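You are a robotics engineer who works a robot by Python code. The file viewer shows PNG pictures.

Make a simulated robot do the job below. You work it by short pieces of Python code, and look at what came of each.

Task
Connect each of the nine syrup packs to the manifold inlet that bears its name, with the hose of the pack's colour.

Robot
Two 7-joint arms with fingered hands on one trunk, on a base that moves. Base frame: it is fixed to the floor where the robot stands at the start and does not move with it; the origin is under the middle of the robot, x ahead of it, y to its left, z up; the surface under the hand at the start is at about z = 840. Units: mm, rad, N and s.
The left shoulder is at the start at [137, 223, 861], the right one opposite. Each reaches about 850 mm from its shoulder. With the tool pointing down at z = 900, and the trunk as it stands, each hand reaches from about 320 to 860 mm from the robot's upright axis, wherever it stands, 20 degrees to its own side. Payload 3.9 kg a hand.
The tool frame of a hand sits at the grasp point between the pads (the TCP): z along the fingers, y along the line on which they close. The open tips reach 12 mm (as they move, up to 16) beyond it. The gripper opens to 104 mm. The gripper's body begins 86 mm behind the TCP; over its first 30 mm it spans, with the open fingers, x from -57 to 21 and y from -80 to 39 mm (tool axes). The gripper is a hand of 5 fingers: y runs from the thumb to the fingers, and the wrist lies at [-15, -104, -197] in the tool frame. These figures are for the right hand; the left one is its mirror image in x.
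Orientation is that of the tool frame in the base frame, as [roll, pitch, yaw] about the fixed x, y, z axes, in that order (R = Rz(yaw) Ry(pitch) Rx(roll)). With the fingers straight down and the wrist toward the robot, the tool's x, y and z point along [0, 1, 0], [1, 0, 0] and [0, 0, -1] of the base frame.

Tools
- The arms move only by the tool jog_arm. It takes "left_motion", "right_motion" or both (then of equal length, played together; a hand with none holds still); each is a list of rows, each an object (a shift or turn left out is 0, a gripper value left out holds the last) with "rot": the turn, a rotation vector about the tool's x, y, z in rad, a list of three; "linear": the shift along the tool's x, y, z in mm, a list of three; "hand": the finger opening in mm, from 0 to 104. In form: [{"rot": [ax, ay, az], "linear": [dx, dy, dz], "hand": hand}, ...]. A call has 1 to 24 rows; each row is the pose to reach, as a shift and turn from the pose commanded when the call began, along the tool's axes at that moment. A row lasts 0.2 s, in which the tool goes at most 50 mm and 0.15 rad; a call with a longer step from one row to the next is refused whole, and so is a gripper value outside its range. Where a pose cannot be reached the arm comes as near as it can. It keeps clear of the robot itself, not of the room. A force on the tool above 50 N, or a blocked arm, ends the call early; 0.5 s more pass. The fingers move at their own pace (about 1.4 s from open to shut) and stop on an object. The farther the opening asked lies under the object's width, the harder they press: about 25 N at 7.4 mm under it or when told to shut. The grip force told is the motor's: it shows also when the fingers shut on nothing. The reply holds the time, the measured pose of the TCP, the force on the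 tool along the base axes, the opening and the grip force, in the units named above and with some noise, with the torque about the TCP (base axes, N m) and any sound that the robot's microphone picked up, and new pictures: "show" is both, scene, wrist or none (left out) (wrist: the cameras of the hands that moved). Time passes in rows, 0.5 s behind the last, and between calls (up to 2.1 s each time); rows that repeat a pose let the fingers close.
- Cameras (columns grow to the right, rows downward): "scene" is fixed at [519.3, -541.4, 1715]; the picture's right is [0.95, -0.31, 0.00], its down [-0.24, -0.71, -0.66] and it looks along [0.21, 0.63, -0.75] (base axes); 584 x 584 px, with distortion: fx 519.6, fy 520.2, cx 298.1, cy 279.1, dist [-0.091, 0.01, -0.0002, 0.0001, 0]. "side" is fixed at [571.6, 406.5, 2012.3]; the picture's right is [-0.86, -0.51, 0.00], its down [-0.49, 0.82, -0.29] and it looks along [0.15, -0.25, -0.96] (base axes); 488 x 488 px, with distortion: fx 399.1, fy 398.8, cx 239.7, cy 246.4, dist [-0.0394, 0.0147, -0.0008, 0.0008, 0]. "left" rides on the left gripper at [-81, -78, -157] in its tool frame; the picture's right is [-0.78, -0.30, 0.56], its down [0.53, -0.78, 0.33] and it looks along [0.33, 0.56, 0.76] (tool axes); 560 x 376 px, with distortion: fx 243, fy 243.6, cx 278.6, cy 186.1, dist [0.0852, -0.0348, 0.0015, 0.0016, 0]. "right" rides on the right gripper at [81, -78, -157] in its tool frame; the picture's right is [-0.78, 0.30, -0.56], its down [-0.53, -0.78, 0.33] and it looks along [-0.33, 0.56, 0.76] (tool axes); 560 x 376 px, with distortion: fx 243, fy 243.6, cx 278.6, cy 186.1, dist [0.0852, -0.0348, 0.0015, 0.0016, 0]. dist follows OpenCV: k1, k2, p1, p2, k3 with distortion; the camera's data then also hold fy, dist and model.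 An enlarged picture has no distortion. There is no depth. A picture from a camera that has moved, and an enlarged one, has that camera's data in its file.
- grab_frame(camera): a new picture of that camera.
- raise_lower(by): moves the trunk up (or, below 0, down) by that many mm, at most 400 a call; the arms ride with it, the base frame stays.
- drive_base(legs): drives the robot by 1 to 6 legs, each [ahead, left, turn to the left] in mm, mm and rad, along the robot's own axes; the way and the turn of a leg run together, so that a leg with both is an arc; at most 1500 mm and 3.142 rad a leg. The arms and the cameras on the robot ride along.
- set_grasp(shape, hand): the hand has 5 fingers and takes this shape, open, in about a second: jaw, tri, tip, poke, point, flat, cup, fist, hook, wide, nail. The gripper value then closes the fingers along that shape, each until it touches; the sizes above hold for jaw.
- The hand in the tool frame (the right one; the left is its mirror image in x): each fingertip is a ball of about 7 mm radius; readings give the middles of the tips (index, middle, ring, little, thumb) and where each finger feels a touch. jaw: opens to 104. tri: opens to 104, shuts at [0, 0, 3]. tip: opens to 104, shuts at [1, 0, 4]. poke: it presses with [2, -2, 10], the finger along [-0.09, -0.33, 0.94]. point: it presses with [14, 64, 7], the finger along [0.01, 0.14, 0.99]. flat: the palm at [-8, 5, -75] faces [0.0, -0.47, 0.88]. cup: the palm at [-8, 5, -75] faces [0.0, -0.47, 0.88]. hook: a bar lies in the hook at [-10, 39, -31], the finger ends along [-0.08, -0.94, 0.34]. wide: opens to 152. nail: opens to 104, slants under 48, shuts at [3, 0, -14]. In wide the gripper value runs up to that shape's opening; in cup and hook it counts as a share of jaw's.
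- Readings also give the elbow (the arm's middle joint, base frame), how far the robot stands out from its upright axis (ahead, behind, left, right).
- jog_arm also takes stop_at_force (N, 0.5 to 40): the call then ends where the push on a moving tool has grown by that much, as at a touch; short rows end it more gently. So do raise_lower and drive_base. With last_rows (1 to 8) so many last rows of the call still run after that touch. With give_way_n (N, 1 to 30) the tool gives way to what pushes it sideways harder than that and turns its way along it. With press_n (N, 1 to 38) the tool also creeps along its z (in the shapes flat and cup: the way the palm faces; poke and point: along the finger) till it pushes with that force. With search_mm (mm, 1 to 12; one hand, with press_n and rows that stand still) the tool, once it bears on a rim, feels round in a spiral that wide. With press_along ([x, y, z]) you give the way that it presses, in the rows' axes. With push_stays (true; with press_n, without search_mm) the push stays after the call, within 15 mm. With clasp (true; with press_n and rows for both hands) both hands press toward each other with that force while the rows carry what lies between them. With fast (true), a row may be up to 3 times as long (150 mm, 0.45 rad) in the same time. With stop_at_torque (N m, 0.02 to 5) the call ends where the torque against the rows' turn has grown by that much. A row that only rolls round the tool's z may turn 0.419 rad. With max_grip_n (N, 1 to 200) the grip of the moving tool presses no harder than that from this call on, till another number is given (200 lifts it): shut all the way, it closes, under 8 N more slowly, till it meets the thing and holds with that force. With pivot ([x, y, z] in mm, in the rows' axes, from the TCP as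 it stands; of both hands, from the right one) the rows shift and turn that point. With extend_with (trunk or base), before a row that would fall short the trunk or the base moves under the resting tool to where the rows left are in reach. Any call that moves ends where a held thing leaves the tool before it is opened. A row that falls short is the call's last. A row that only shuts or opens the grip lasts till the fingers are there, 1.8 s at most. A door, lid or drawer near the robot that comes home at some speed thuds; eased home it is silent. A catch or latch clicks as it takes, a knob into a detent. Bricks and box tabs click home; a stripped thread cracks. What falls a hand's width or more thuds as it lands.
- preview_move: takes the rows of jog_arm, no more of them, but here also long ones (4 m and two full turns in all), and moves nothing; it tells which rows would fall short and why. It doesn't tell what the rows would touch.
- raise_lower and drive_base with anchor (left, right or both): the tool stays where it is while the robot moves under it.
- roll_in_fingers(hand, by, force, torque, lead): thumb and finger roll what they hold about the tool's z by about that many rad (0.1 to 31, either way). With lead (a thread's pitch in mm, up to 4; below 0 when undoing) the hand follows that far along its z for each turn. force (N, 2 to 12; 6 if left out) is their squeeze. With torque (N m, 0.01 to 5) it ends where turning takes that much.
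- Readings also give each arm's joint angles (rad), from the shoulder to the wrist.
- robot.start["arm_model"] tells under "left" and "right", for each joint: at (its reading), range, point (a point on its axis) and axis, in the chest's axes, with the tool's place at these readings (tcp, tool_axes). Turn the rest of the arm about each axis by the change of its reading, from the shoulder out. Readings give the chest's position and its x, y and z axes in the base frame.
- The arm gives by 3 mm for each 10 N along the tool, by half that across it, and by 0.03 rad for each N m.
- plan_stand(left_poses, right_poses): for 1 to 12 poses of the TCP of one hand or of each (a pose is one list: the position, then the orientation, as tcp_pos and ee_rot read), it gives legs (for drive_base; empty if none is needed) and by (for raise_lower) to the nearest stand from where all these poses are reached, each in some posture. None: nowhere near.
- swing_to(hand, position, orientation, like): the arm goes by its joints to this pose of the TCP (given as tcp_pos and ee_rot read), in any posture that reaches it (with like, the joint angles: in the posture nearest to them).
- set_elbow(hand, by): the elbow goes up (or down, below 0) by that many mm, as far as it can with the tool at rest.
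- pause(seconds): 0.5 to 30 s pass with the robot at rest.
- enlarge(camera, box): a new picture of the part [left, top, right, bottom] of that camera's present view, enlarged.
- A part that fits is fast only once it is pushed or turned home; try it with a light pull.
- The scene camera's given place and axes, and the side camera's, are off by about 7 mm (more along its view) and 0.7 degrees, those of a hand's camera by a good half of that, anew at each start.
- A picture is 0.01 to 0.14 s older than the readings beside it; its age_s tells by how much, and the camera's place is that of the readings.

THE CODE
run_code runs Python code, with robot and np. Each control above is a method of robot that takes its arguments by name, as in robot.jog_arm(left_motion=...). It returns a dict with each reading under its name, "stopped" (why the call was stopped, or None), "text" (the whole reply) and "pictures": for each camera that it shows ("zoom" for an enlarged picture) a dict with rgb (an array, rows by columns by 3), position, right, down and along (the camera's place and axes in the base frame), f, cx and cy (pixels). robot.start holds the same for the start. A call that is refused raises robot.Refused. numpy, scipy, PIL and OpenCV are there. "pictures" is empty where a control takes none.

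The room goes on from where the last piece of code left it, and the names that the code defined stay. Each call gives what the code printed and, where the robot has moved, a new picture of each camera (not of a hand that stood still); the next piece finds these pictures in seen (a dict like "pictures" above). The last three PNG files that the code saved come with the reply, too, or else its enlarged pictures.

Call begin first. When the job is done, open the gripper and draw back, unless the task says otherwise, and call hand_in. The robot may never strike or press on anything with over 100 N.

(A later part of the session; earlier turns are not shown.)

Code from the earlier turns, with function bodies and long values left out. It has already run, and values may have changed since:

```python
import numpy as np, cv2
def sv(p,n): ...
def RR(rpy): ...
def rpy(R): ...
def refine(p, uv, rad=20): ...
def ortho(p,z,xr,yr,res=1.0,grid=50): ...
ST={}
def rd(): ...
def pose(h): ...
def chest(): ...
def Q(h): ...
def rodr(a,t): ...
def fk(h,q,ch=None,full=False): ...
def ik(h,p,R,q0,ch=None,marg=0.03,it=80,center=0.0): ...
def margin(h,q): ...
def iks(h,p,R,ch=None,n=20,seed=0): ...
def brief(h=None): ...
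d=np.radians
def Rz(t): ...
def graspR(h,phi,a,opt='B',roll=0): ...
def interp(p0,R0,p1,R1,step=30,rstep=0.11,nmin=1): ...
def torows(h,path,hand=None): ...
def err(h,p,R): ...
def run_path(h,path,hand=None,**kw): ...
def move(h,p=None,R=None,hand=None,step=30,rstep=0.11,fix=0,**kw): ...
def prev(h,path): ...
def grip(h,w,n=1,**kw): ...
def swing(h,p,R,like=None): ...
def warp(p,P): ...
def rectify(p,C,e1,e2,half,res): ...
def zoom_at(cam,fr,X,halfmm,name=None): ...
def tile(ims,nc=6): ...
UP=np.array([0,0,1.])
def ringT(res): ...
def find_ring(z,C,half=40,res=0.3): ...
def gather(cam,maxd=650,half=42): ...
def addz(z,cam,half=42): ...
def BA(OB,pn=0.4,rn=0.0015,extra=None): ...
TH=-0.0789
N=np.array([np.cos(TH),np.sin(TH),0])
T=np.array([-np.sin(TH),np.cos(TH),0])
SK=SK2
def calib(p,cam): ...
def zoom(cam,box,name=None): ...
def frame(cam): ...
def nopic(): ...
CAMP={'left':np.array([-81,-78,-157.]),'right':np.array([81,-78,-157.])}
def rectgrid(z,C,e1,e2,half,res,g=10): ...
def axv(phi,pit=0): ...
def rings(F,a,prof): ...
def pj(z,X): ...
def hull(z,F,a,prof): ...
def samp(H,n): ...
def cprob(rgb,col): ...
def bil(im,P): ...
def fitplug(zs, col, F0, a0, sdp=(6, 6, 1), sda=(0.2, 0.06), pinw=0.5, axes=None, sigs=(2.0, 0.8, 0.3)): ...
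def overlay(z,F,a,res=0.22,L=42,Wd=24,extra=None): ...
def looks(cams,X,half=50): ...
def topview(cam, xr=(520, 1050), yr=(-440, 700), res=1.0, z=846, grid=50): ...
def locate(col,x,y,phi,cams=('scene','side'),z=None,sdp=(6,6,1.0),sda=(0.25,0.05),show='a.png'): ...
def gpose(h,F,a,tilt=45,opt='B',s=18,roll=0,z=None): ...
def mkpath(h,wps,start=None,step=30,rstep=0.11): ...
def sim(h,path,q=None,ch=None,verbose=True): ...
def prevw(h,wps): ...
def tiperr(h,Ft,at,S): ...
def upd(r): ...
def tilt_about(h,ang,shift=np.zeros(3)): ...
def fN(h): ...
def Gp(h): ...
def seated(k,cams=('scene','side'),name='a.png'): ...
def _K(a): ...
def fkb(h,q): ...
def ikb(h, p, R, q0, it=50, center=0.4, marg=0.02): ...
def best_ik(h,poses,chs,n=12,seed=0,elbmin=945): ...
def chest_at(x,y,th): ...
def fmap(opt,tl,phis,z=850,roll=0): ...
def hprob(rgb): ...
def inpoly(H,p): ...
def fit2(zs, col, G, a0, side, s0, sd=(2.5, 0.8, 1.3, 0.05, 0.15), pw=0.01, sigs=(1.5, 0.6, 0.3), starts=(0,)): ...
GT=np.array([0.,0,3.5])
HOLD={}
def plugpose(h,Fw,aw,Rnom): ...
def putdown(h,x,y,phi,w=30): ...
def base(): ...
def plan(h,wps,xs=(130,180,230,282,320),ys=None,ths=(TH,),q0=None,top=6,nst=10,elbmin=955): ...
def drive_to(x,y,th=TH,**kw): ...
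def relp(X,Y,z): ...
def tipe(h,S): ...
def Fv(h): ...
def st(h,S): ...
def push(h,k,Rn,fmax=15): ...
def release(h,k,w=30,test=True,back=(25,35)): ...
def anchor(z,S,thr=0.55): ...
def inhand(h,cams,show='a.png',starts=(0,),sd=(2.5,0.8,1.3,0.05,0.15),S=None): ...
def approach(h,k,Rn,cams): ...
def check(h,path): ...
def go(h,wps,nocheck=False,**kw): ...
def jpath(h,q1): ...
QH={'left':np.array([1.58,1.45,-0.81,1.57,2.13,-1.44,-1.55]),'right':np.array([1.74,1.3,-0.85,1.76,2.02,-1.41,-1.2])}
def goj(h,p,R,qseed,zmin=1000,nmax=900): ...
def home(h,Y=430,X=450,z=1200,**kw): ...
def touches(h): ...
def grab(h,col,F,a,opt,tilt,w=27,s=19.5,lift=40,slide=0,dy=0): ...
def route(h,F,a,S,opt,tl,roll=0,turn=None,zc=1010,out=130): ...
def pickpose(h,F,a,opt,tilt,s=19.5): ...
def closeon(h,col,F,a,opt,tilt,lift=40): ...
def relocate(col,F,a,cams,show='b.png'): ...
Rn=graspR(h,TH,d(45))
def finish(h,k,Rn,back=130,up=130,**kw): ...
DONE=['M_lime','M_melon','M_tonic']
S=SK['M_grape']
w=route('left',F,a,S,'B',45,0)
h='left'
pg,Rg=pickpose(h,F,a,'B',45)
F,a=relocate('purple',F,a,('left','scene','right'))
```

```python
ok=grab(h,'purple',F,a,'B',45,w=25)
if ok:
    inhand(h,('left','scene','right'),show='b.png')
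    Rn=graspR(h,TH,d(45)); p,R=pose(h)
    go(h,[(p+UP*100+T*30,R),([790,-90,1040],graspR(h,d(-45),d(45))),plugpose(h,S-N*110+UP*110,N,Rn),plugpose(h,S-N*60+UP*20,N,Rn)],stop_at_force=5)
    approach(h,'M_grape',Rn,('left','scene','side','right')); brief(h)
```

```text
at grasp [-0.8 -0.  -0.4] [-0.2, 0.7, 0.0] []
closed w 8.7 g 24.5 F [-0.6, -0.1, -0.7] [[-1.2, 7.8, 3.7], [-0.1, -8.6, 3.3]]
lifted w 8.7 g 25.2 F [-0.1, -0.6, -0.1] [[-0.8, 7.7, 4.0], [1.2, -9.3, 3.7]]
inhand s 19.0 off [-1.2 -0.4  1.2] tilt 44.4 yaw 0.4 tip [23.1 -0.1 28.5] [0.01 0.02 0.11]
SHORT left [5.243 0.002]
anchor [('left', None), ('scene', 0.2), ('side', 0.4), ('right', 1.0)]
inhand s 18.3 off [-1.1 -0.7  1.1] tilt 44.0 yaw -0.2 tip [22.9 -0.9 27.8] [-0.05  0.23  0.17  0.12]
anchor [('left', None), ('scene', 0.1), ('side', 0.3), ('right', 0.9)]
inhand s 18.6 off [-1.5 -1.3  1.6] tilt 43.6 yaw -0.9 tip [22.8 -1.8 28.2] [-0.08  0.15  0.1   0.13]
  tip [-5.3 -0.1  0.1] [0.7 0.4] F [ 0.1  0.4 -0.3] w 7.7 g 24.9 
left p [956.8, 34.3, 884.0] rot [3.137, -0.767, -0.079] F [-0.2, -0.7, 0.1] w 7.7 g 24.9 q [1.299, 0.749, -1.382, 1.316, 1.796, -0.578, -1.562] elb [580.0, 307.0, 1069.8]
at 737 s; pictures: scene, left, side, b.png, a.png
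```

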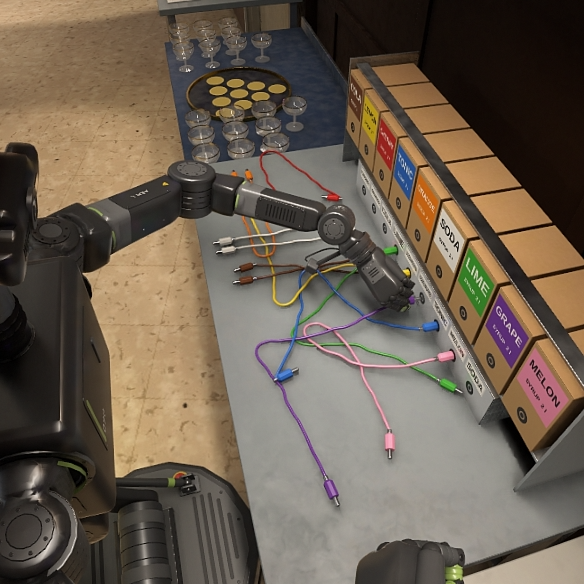

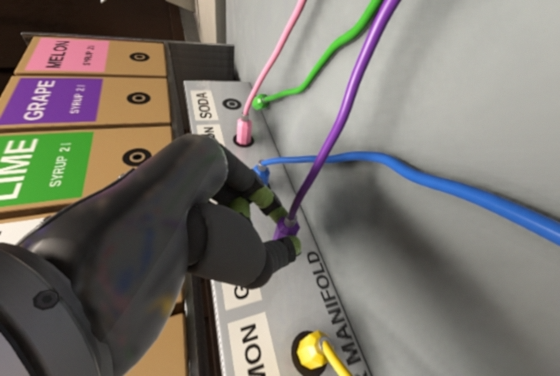

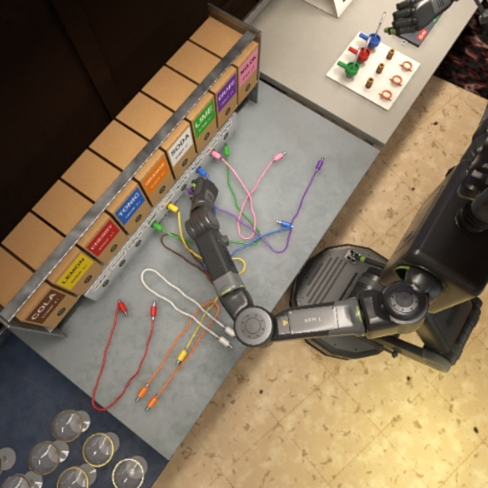

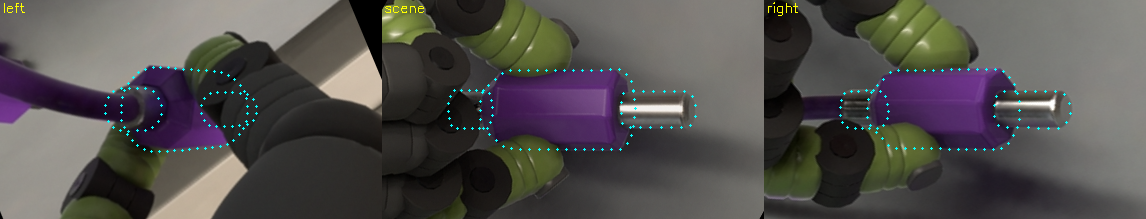

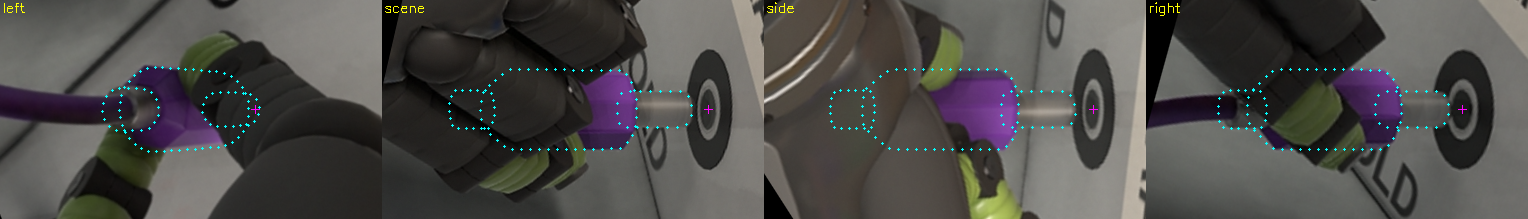

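```python
if finish(h,'M_grape',Rn):
    go(h,[(relp(430,450,1230),graspR(h,TH,d(45)))])
    seated('M_grape',('scene','side'),'a.png')
    sv(topview('side',xr=(540,1050),yr=(-440,200),res=0.8),'b.png')
    F,a,ims=locate('green',962,-162,-54,show='c.png'); print(992.5-(F-16*a)@N, 992.5-(F+15*a)@N)
```

```text
tip [-4.2  0.6  0.7] [-0.2 -0. ] F [-0.1 -0.2 -0.4] w 7.7 g 24.9 
  tip [ 3.9  0.2 -0.4] [-0.2 -0.1] F [-4.5  0.2 -0.1] w 7.8 g 24.9 
  tip [9.9 0.8 0.1] [-0.1 -0.1] F [-4.8  0.8 -0.9] w 7.8 g 24.7 
SHORT left [4.033 0.004]
  tip [9.9 0.6 0.3] [-0.2 -0.3] F [-8.2  0.4 -0.2] w 7.8 g 24.9 
  tip [11.9  0.2 -2.1] [-0.2 -0.4] F [-12.4   0.5   0.6] w 7.9 g 24.9 
  tip [16.  -0.2 -0.7] [-0.3 -0.5] F [-16.    0.3  -0.9] w 8.2 g 24.6 snap
snap True
pull test
  tip [13.6  0.4  0.6] [-0.  0.] F [ 3.8  0.6 -1.8] w 8.7 g 25.2 
green F [ 969.345 -171.054  847.684] C [ 959.705 -158.287  847.968] phi -52.9 pit -1.0 [0.805 0.528]
23.304473615752727 2.736198132012305
at 762 s; pictures: scene, left, side, a.png, b.png, c.png
```

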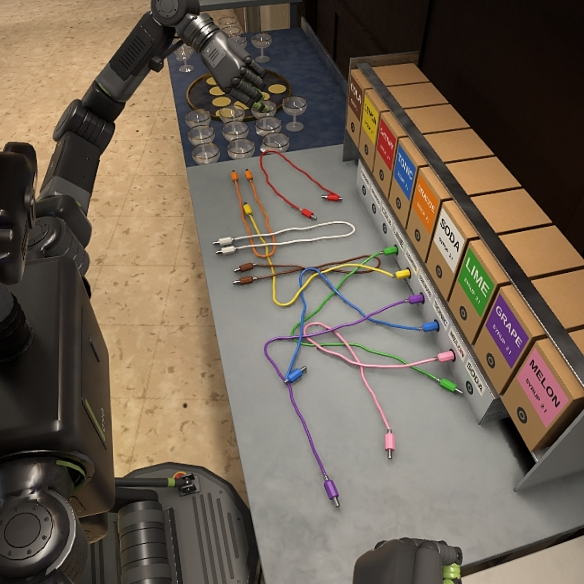

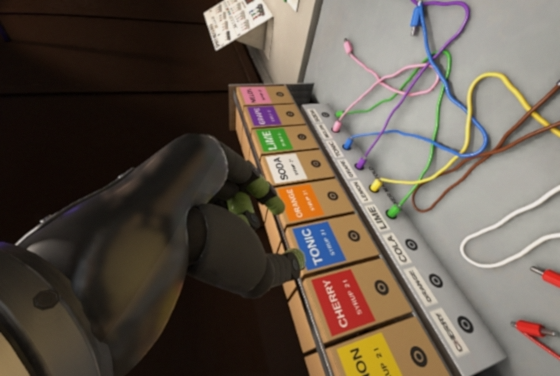

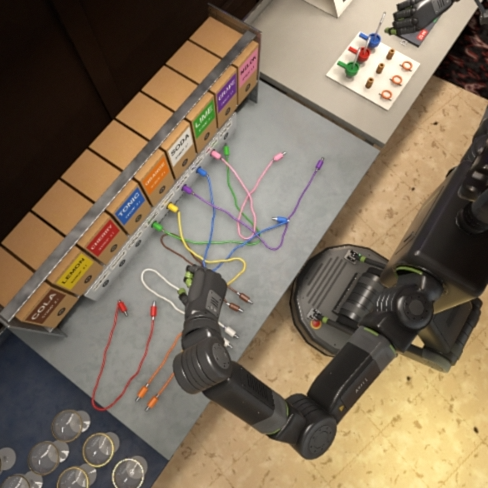

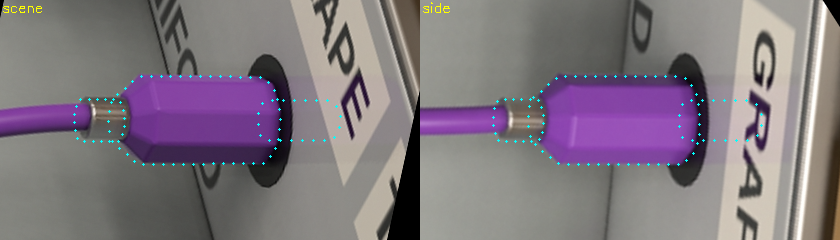

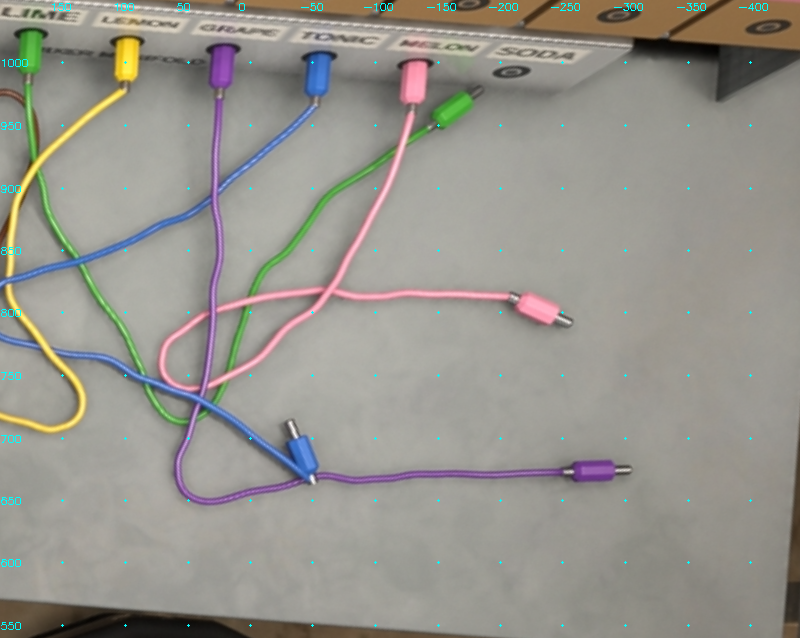

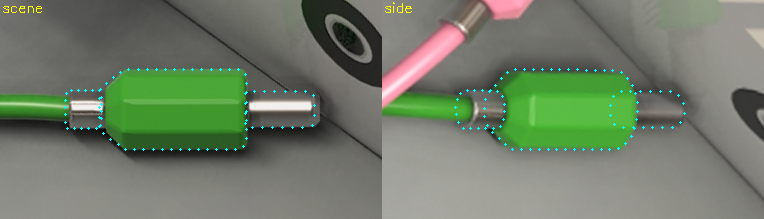

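```python
lib17=r'''
def hosept(col,x,y,cams=('side','scene'),z=842.6,rad=14):
    C=np.array([x,y,z],float); pl=[]
    for zz in looks(cams,C,45):
        s=np.arange(-rad,rad+.01,0.25); X,Y=np.meshgrid(s,s); P=C+np.stack([X,Y,0*X],-1)
        m=(cprob(warp(zz,P),col)>0.5)&(np.hypot(X,Y)<rad); pts=P[m]; c=pts.mean(0); u=np.linalg.svd(pts-c,full_matrices=False)[2][0]
        n=np.cross(u,c-zz['position']); pl.append((n/np.linalg.norm(n),c,u)); print(zz['cam'],c.round(1),u.round(2),m.sum())
    u=pl[0][2]; A=np.array([p[0] for p in pl]+[u,[0,0,0.05]]); b=np.array([p[0]@p[1] for p in pl]+[u@pl[0][1],0.05*z])
    X=np.linalg.lstsq(A,b,rcond=None)[0]; print('hose',X.round(1),'dir',np.degrees(np.arctan2(u[1],u[0])).round(1)); return X,u
'''
open('lib17.py','w').write(lib17); exec(lib17)
X,u=hosept('green',875,-46); u=u*np.sign(u[0])
ph=np.arctan2(u[1],u[0]); Rg=graspR(h,ph,d(40)); pg=np.r_[X[:2],849.5]-Rg@GT
w=[(pg+UP*130,Rg),(pg+UP*40,Rg),(pg,Rg),(pg+UP*40,Rg),(np.array([840,70,890]),graspR(h,d(-60),d(40)))]
print(prevw(h,w))
grip(h,16); go(h,w[:2],fix=1); brief(h)
X,u=hosept('green',X[0],X[1],cams=('scene','left')); 
```

```text
side [873.4 -48.3 842.6] [-0.82  0.57  0.  ] 2278
scene [873.5 -48.4 842.6] [-0.82  0.57 -0.  ] 2293
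hose [873.4 -48.3 842.5] dir 145.6
every row is in reach
left p [872.5, -48.3, 893.2] rot [-3.134, -0.698, -0.604] F [-0.5, 0.7, -0.4] w 14.3 g 0.0 q [1.279, 0.674, -1.299, 1.365, 2.014, -0.944, -1.941] elb [595.3, 290.7, 1063.7]
scene [873.2 -48.4 842.6] [-0.82  0.57 -0.  ] 2686
left [873.6 -48.  842.6] [-0.82  0.57 -0.  ] 2546
hose [873.4 -48.2 842.2] dir 145.5
at 770 s; pictures: scene, left, side, 1008_zoom.png, 1017_zoom.png, 1019_zoom.png
```

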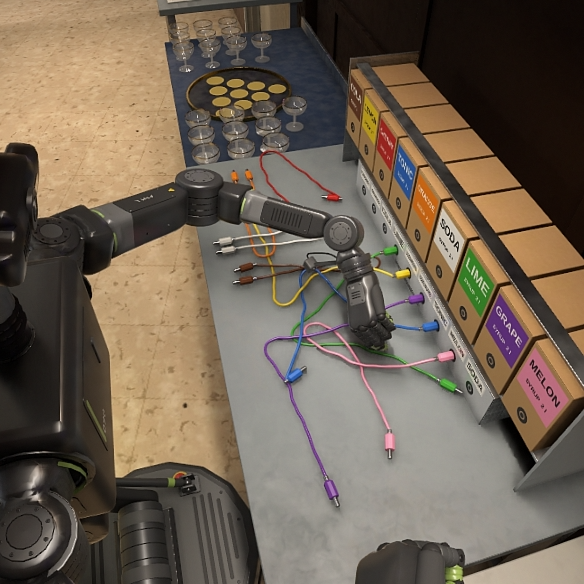

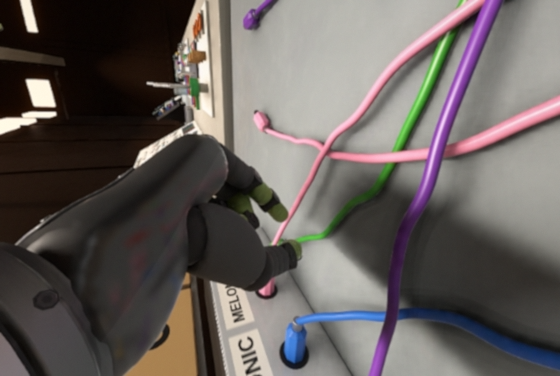

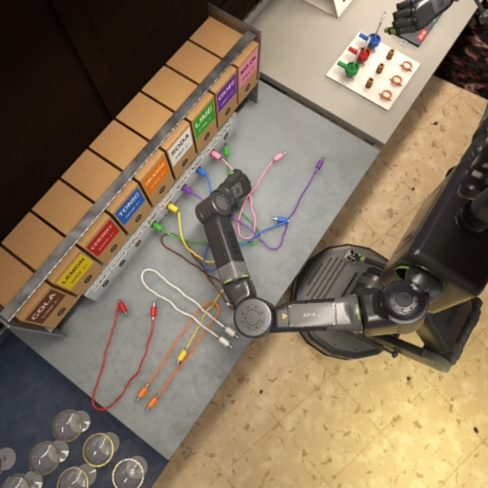

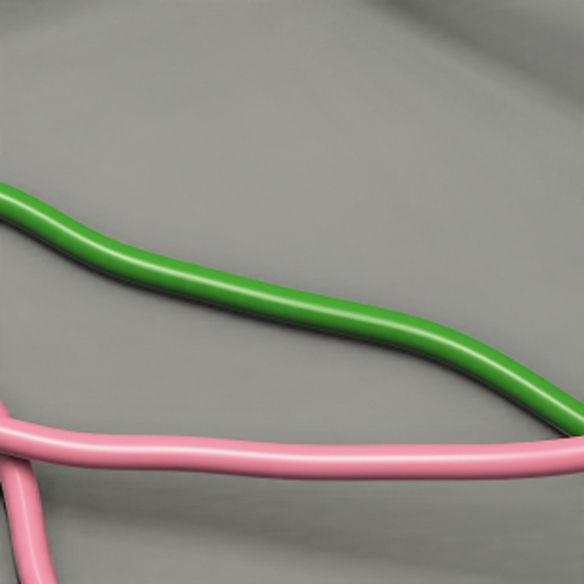

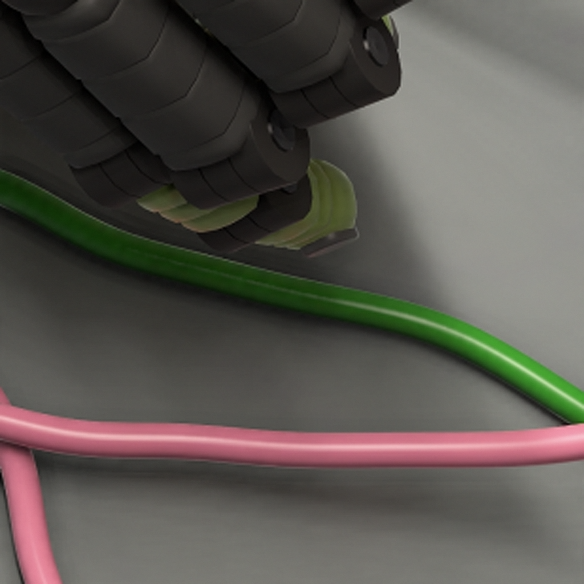

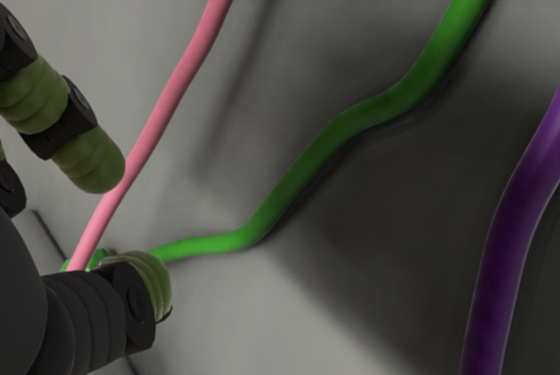

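```python
move(h,pg+UP*6,Rg,step=6,stop_at_force=4,fix=1)
move(h,pg-UP*2.5,Rg,step=1.5,stop_at_force=2.5); rd(); p,R=pose(h); print(p+R@GT,Fv(h),touches(h))
move(h,p+UP*0.5,R)
grip(h,0,3,max_grip_n=12); print(ST[h+'_gripper_width'],ST[h+'_grasp_force'],Fv(h),touches(h),ST[h+'_fingertips'])
p,R=pose(h); move(h,p+UP*20,R,step=4); print(ST[h+'_gripper_width'],ST[h+'_grasp_force'],Fv(h),touches(h))
zs=looks(('left','scene'),p+UP*12,35); sv(tile([z['rgb'] for z in zs]),'a.png')
```

```text
STOP stopped in row 7 (left hand): the force on the tool changed by as much as was asked; the commanded pose now lies on the row's line, as far along as the tool got
[873.559 -48.371 849.121] [-0.025  0.319  0.73 ] [[-3.0, 16.4, 13.2]]
0.0 5.0 [-0.111 -0.5    0.77 ] [[-4.3, 9.1, 11.5]] [[-0.9, 6.3, 5.6], [8.9, -4.3, -49.8], [24.9, -6.9, -58.6], [36.8, -7.7, -64.9], [0.0, -7.2, 3.1]]
0.0 8.1 [-0.598 -0.047  0.7  ] []
at 778 s; pictures: scene, left, side, a.png
```

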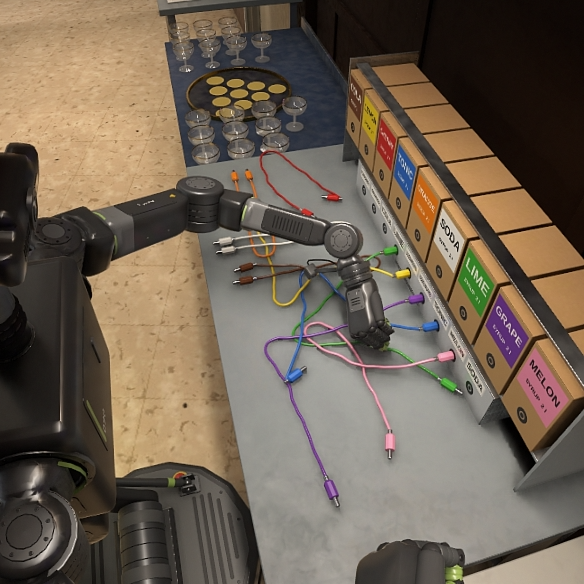

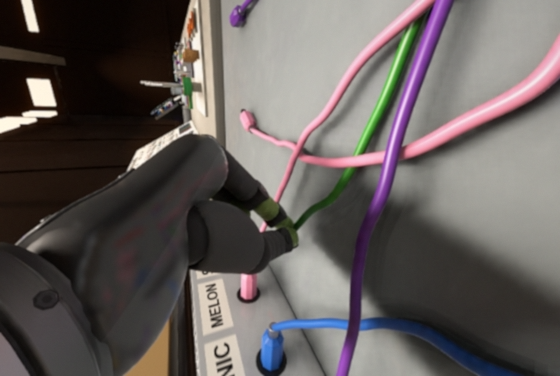

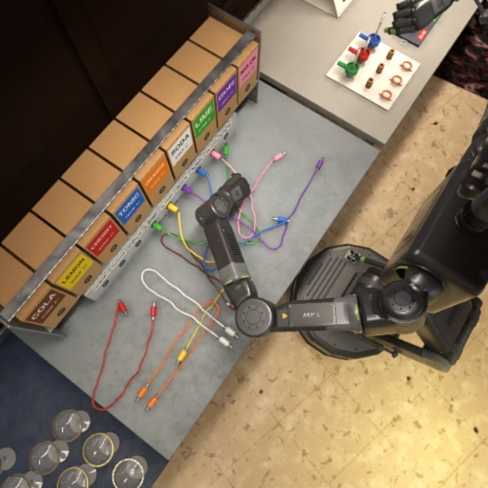

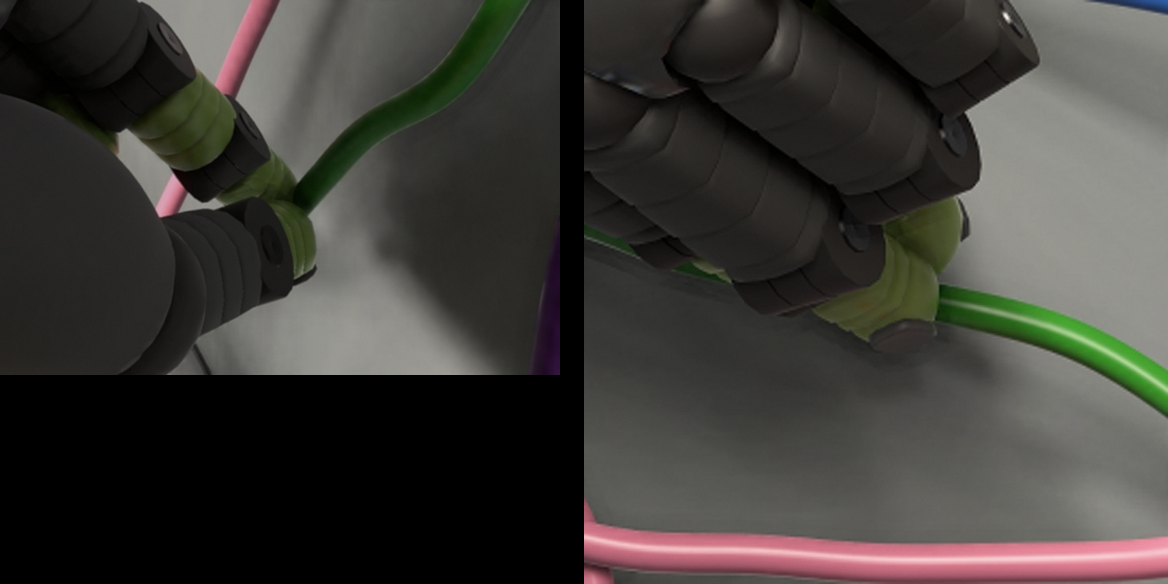

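```python
p,R=pose(h); go(h,[(p+UP*110-N*60,R)])
upd(robot.set_grasp(shape='nail',hand=h)); grip(h,16,max_grip_n=25); print(ST[h+'_fingertips'])
X,u=hosept('green',873,-48,cams=('scene','left')); u=u*np.sign(u[0]); ph=np.arctan2(u[1],u[0])
Rv=graspR(h,ph,0,'A'); ft=np.array(ST[h+'_fingertips']); mid=(ft[0]+ft[4])/2
pv=np.r_[X[:2],839.6+8+12]-Rv@mid
w=[(pv+UP*120-N*70,graspR(h,d(-100),d(10),'A')),(pv+UP*80,Rv),(pv,Rv)]
go(h,w,fix=1,stop_at_force=5); brief(h); nopic()
```

```text
[[-2.8, 15.4, -13.8], [8.7, -3.8, -46.8], [24.5, -6.9, -55.0], [36.4, -8.6, -62.0], [-3.2, -16.9, -14.9]]
scene [875.6 -44.2 842.6] [-0.84  0.54  0.  ] 2219
left [875.9 -43.6 842.6] [-0.84  0.54  0.  ] 2087
hose [875.8 -43.8 841.9] dir 147.0
left p [873.4, -41.1, 846.5] rot [3.142, 0.005, 2.562] F [-0.2, 0.4, 0.1] w 16.2 g 0.0 q [1.44, 0.199, -1.616, 1.227, 0.864, -1.754, 2.087] elb [650.5, 139.4, 1087.5]
at 798 s; pictures: scene, left, side, a.png
```

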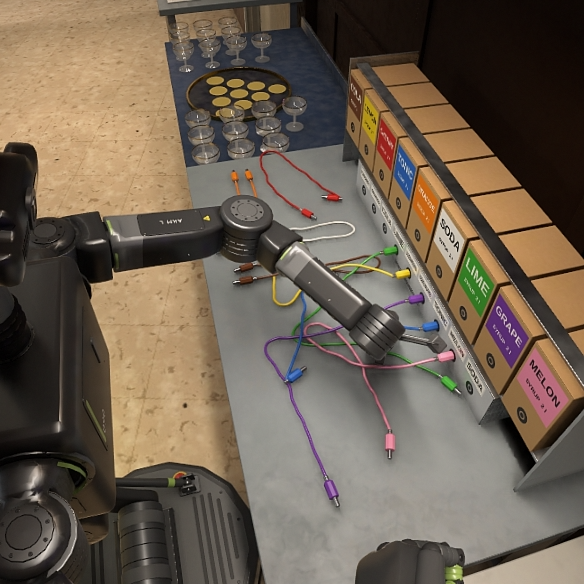

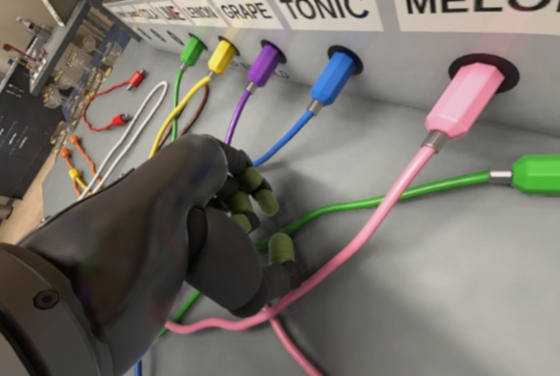

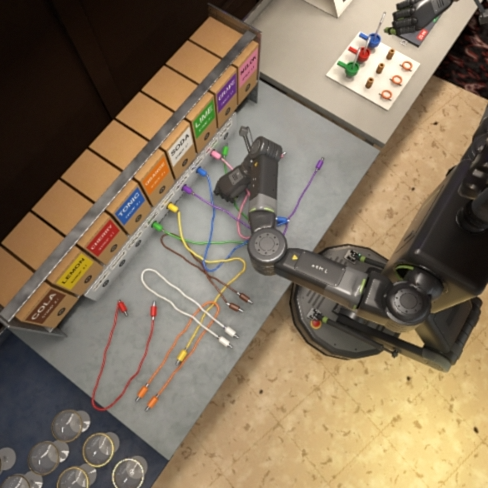

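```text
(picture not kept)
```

```python
p,R=pose(h); move(h,p-UP*7,R,step=2,stop_at_force=4)
r=upd(robot.jog_arm(left_motion=[{}]*6,press_n=3)); print(pose(h)[0],Fv(h),touches(h))
r=upd(robot.jog_arm(left_motion=[{'hand':0}]*5,press_n=3,max_grip_n=5)); print(pose(h)[0],Fv(h),ST[h+'_gripper_width'],ST[h+'_grasp_force'],touches(h),ST[h+'_fingertips'])
p,R=pose(h); move(h,p+UP*24,R,step=8); print(ST[h+'_gripper_width'],ST[h+'_grasp_force'],Fv(h),touches(h))
zs=looks(('left',),np.r_[X[:2],862],35); sv(tile([z['rgb'] for z in zs]),'a.png')
```

```text
[873.6 -40.3 833.9] [ 0.405 -0.179  0.62 ] [[-7.6, 10.7, -7.4]]
[873.7 -40.6 833.7] [0.209 0.408 2.86 ] 0.0 4.8 [[-6.8, 9.2, -6.1]] [[-4.0, 5.0, -13.0], [8.6, -3.0, -56.2], [24.8, -5.8, -62.6], [36.7, -6.9, -68.7], [-2.9, -10.2, -14.9]]
0.0 5.1 [-0.968  0.826  0.2  ] []
at 803 s; pictures: scene, left, side, a.png
```

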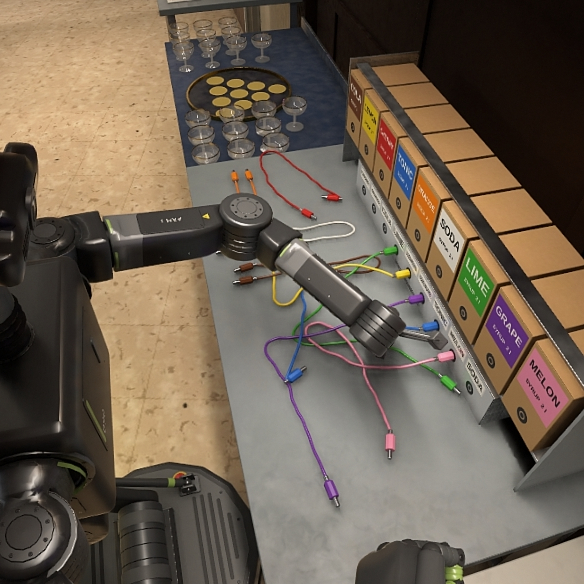

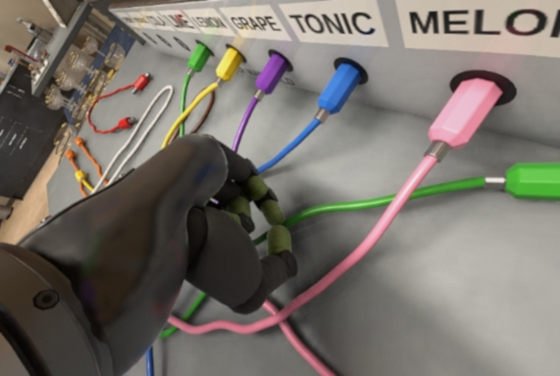

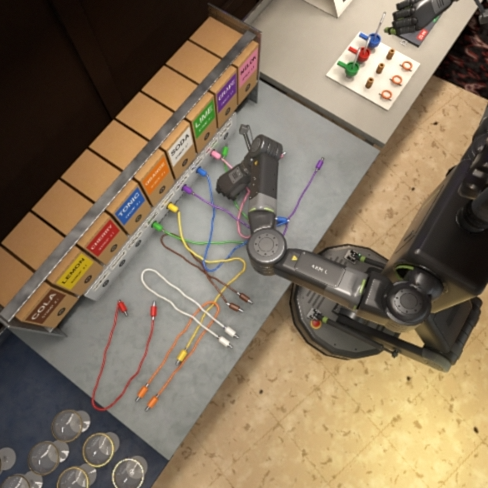

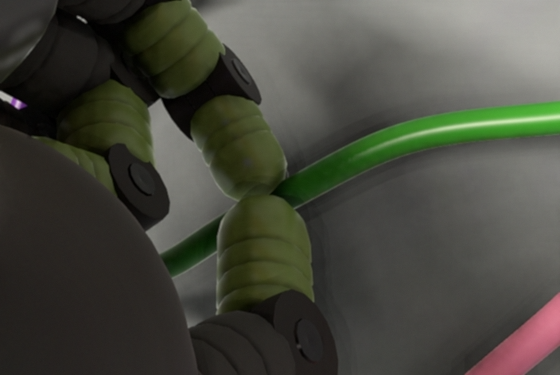

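```python
p,R=pose(h); go(h,[(p+UP*130-N*80,R)])
upd(robot.set_grasp(shape='tip',hand=h)); grip(h,27,max_grip_n=200)
home('left',Y=400,X=430,z=1200)
upd(robot.set_grasp(shape='poke',hand='right')); print(ST['right_fingertips'],ST['right_gripper_width'])
F,a,ims=locate('green',959.7,-158.3,-53,show=None)
h='right'; ft=np.array(ST[h+'_fingertips'])[0]
Rk=graspR(h,TH+0.1,d(50),'B',d(-15)); nrm=np.array([-a[1],a[0],0]); tipw=F-18*a+nrm*11; tipw[2]=857
pk=tipw-Rk@ft; print('tip N-dist',992.5-tipw@N,'T',tipw@T)
for nm,v in [('little',[-51,25,-36]),('ring',[-36,25,-26]),('cam',CAMP[h]),('pip',[0,41,-30])]:
    W=pk+Rk@np.array(v,float); print(nm,round(992.5-W@N,1),round(W@T,1),round(W[2],1))
go(h,[(pk-N*120+UP*120,Rk),(pk-N*25+UP*35,Rk)],fix=1,stop_at_force=5); brief(h)
zs=looks(('scene','side','left'),tipw+UP*25,70); sv(tile([z['rgb'] for z in zs]),'a.png')
```

```text
jpath min z 989 max N 823
Traceback (most recent call last):
  File "code81", line 4, in <module>
    home('left',Y=400,X=430,z=1200)
    ~~~~^^^^^^^^^^^^^^^^^^^^^^^^^^^
AssertionError: jpath unsafe
at 809 s; pictures: scene, left, side
```

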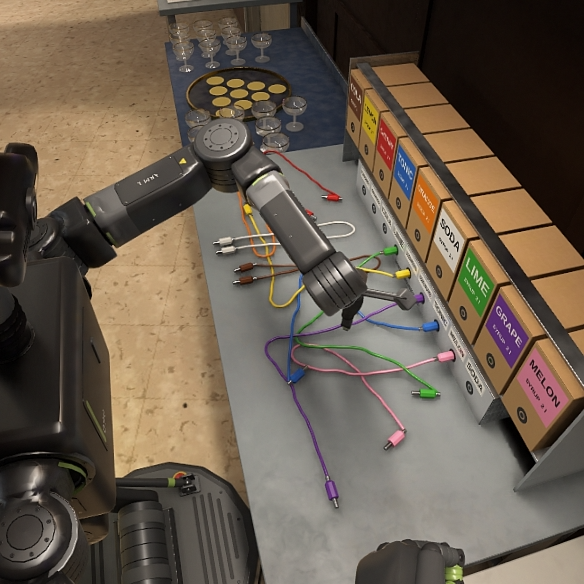

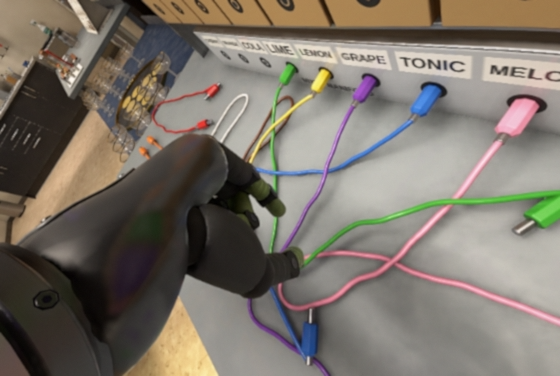

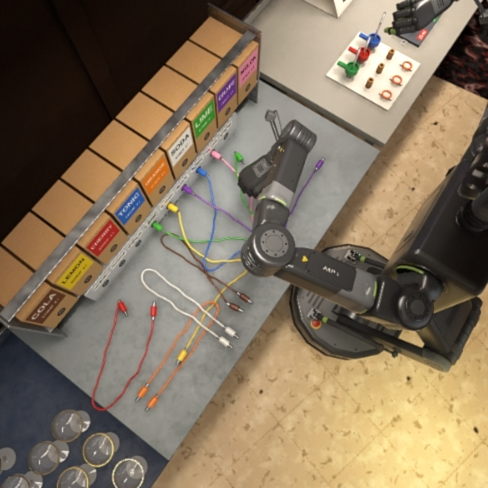

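```python
p,R=pose('left'); go('left',[(p+UP*60,R)])
home('left',Y=450,X=430,z=1220)
sv(topview('side',xr=(600,1050),yr=(-400,200),res=0.6),'b.png')
sv(tile(sum([seated(k,('scene',),None) for k in DONE],[]),3),'a.png')
```

```text
jpath min z 1047 max N 823
left q [ 1.85  1.47 -1.07  1.52  2.17 -1.49 -1.57]
at 820 s; pictures: scene, left, side, b.png, a.png
```

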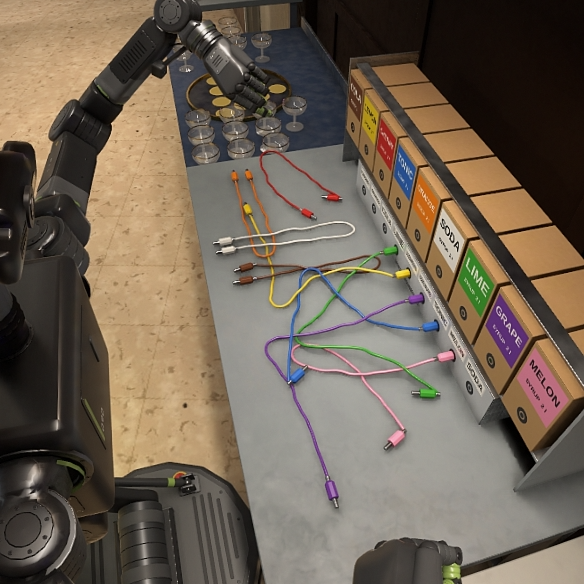

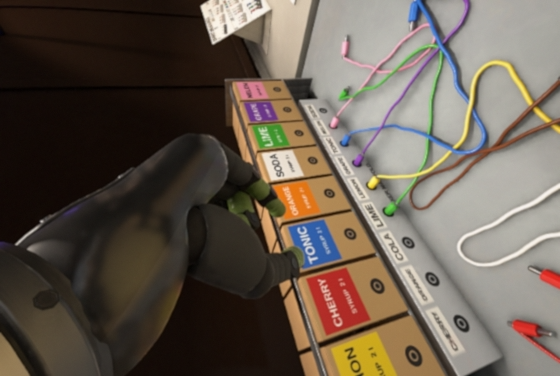

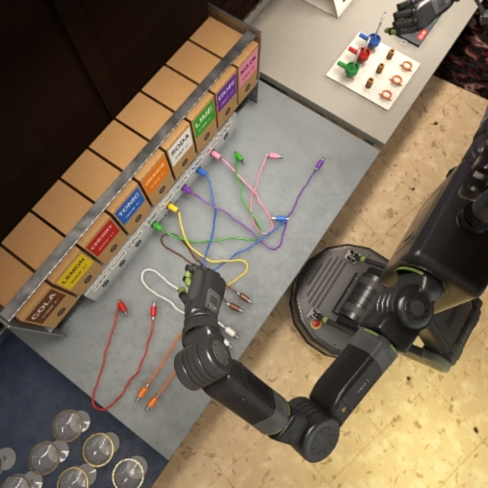

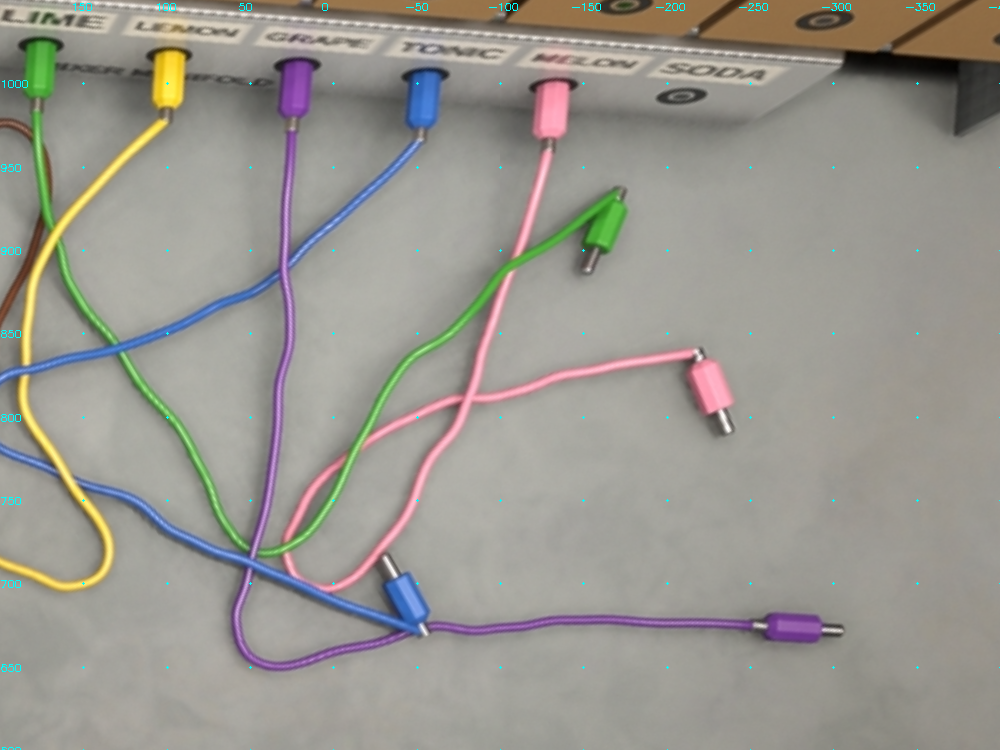

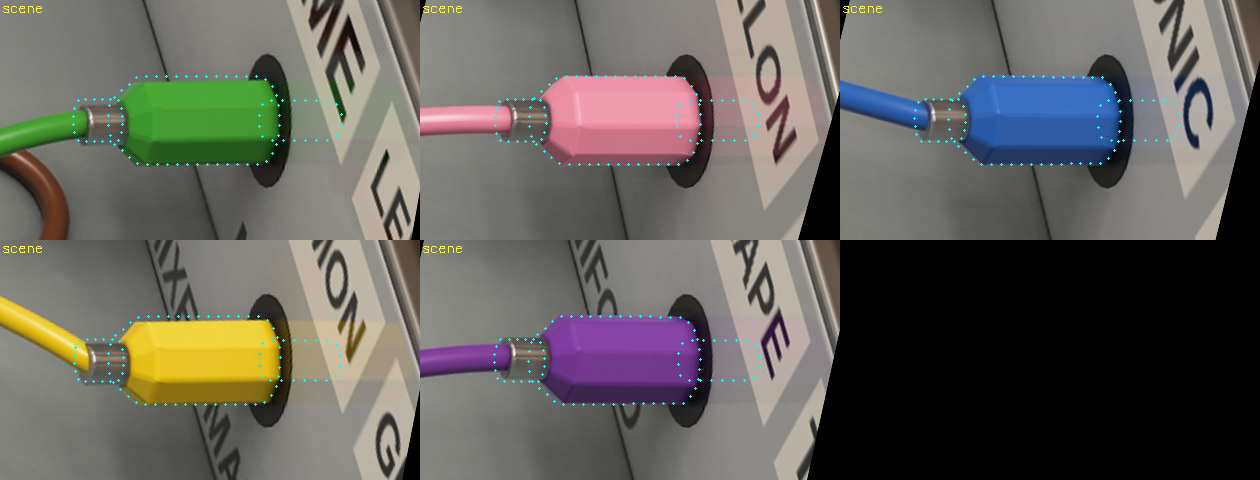

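```python
h='left'
F,a,ims=locate('green',917,-163,155); ph=np.degrees(np.arctan2(a[1],a[0]))
pg,Rg=pickpose(h,F,a,'B',-12,s=12)
w=[(pg+UP*60,Rg),(pg,Rg),(pg+UP*70-N*20,Rg),(np.array([820,-160,950]),graspR(h,d(ph-60),d(-12))),(np.array([780,-170,950]),graspR(h,d(ph-120),d(-12))),(np.array([770,-190,920]),graspR(h,d(-25),d(-12))),(np.array([770,-190,853]),graspR(h,d(-25),d(-12)))]
plan(h,w,xs=(230,282,320),ys=np.arange(-300,1,50),top=4,q0=np.array([1.44,0.2,-1.6,1.2,0.86,-1.75,2.09]))
```

```text
green F [ 901.965 -156.875  847.913] C [ 916.722 -163.054  848.1  ] phi 157.3 pit -0.7 [0.652 0.511]
[ 230.   -200.     -0.08] m 0.35 [ 1.67 -0.   -1.74  0.76  1.05 -1.6   2.1 ] -> [ 1.47  0.17 -1.46  0.67  2.07 -1.58 -1.39]
[ 282.   -300.     -0.08] m 0.37 [ 1.81  0.39 -1.9   1.36  1.14 -1.59  2.31] -> [ 1.47  0.58 -1.52  1.2   2.12 -1.5  -1.3 ]
[ 282.   -250.     -0.08] m 0.36 [ 1.8   0.25 -1.91  1.26  1.19 -1.61  2.34] -> [ 1.46  0.47 -1.5   1.16  2.1  -1.46 -1.23]
[ 282.   -200.     -0.08] m 0.34 [ 1.79  0.11 -1.9   1.13  1.22 -1.63  2.34] -> [ 1.45  0.35 -1.49  1.1   2.08 -1.44 -1.18]
[ 287.9  -105.3    -0.06] m 0.05 [ 1.7  -0.21 -1.79  0.74  1.14 -1.68  2.25] -> [ 1.45  0.07 -1.46  0.88  2.03 -1.43 -1.14]
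at 820 s; pictures: a.png
```

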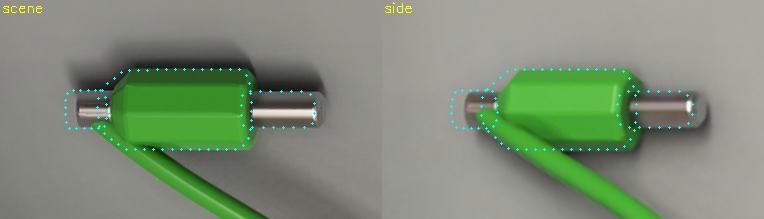

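```python
F=F+2*a
drive_to(245,-215)
grip(h,20)
pg,Rg=pickpose(h,F,a,'B',-12,s=11)
goj(h,pg+UP*180-N*90,Rg,np.array([1.7,0.2,-1.75,1.2,1.05,-1.6,2.1]))
go(h,[(pg+UP*50+a*18,Rg)],stop_at_force=5)
ok=grab(h,'green',F,a,'B',-12,w=20,s=11,slide=18,dy=-1)
if ok: inhand(h,('left','scene','right'),sd=(3,0.8,1.3,0.05,0.3))
```

```text
base [ 241.4  -217.1    -0.06] None
jpath min z 1034 max N 850
left q [ 1.84  0.26 -1.65  1.42  1.18 -1.91  2.35]
at grasp [-0.2 -1.  -0.6] [0.1, 0.5, 0.6] []
closed w 5.9 g 5.7 F [-0.5, 0.5, 2.7] [[-0.1, -1.4, 7.2]]
closed w 0.0 g 11.1 F [-0.6, 0.2, 1.8] []
closed w 0.0 g 10.4 F [0.7, 0.3, 0.7] []
lifted w 0.0 g 25.5 F [-0.6, 0.4, 0.3] []
inhand s 12.1 off [ 1.8 -0.1  4. ] tilt -24.2 yaw 4.6 tip [26.4  2.1 -3.6] [-0.14  0.11 -0.23]
at 856 s; pictures: scene, right, left, side, a.png
```

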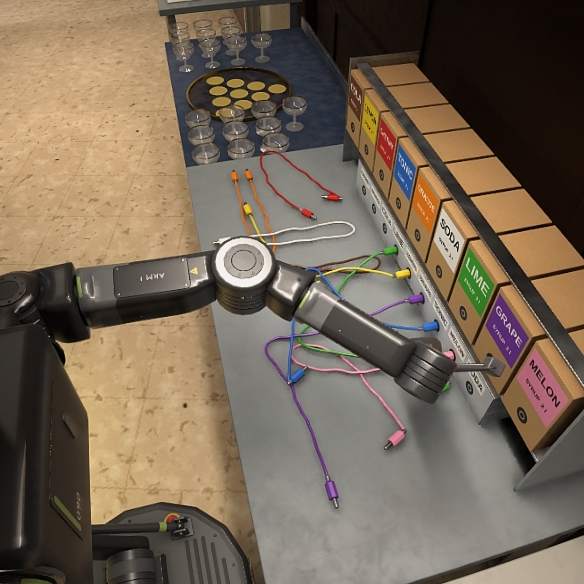

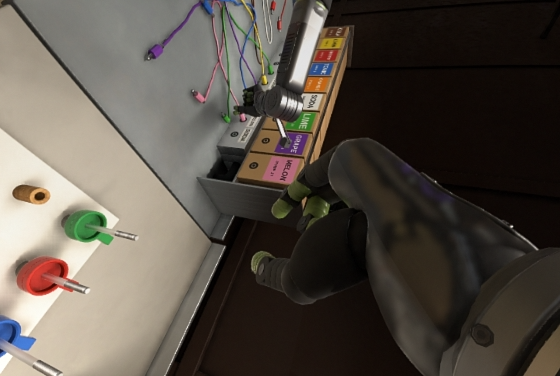

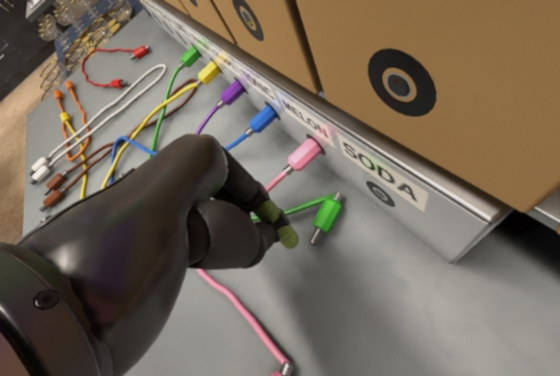

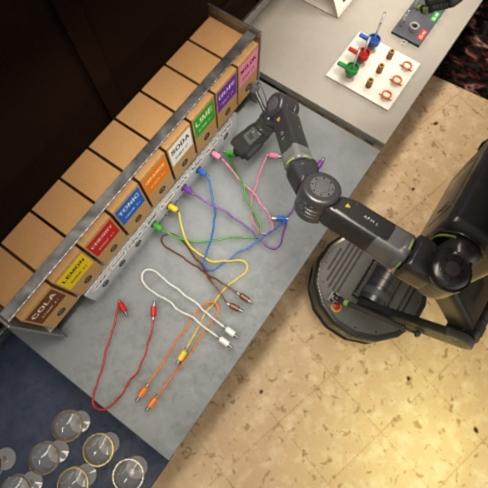

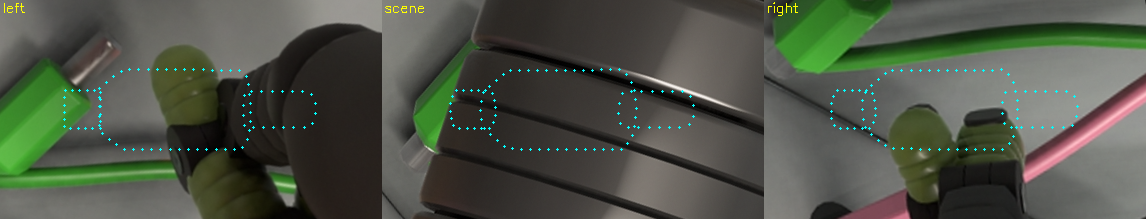

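```python
HOLD.pop(h,None); grip(h,27)
p,R=pose(h); go(h,[(p+UP*100-N*90+T*150,graspR(h,d(-45),d(15),'A')),(np.array([700,150,1150]),graspR(h,d(-70),d(25),'A'))])
sv(topview('side',xr=(660,1010),yr=(-320,80),res=0.45,grid=25),'b.png')
sv(topview('scene',xr=(800,1010),yr=(-260,0),res=0.45,grid=25),'a.png')
```

```text
SHORT left [5.623 0.003]
at 862 s; pictures: scene, left, side, b.png, a.png
```

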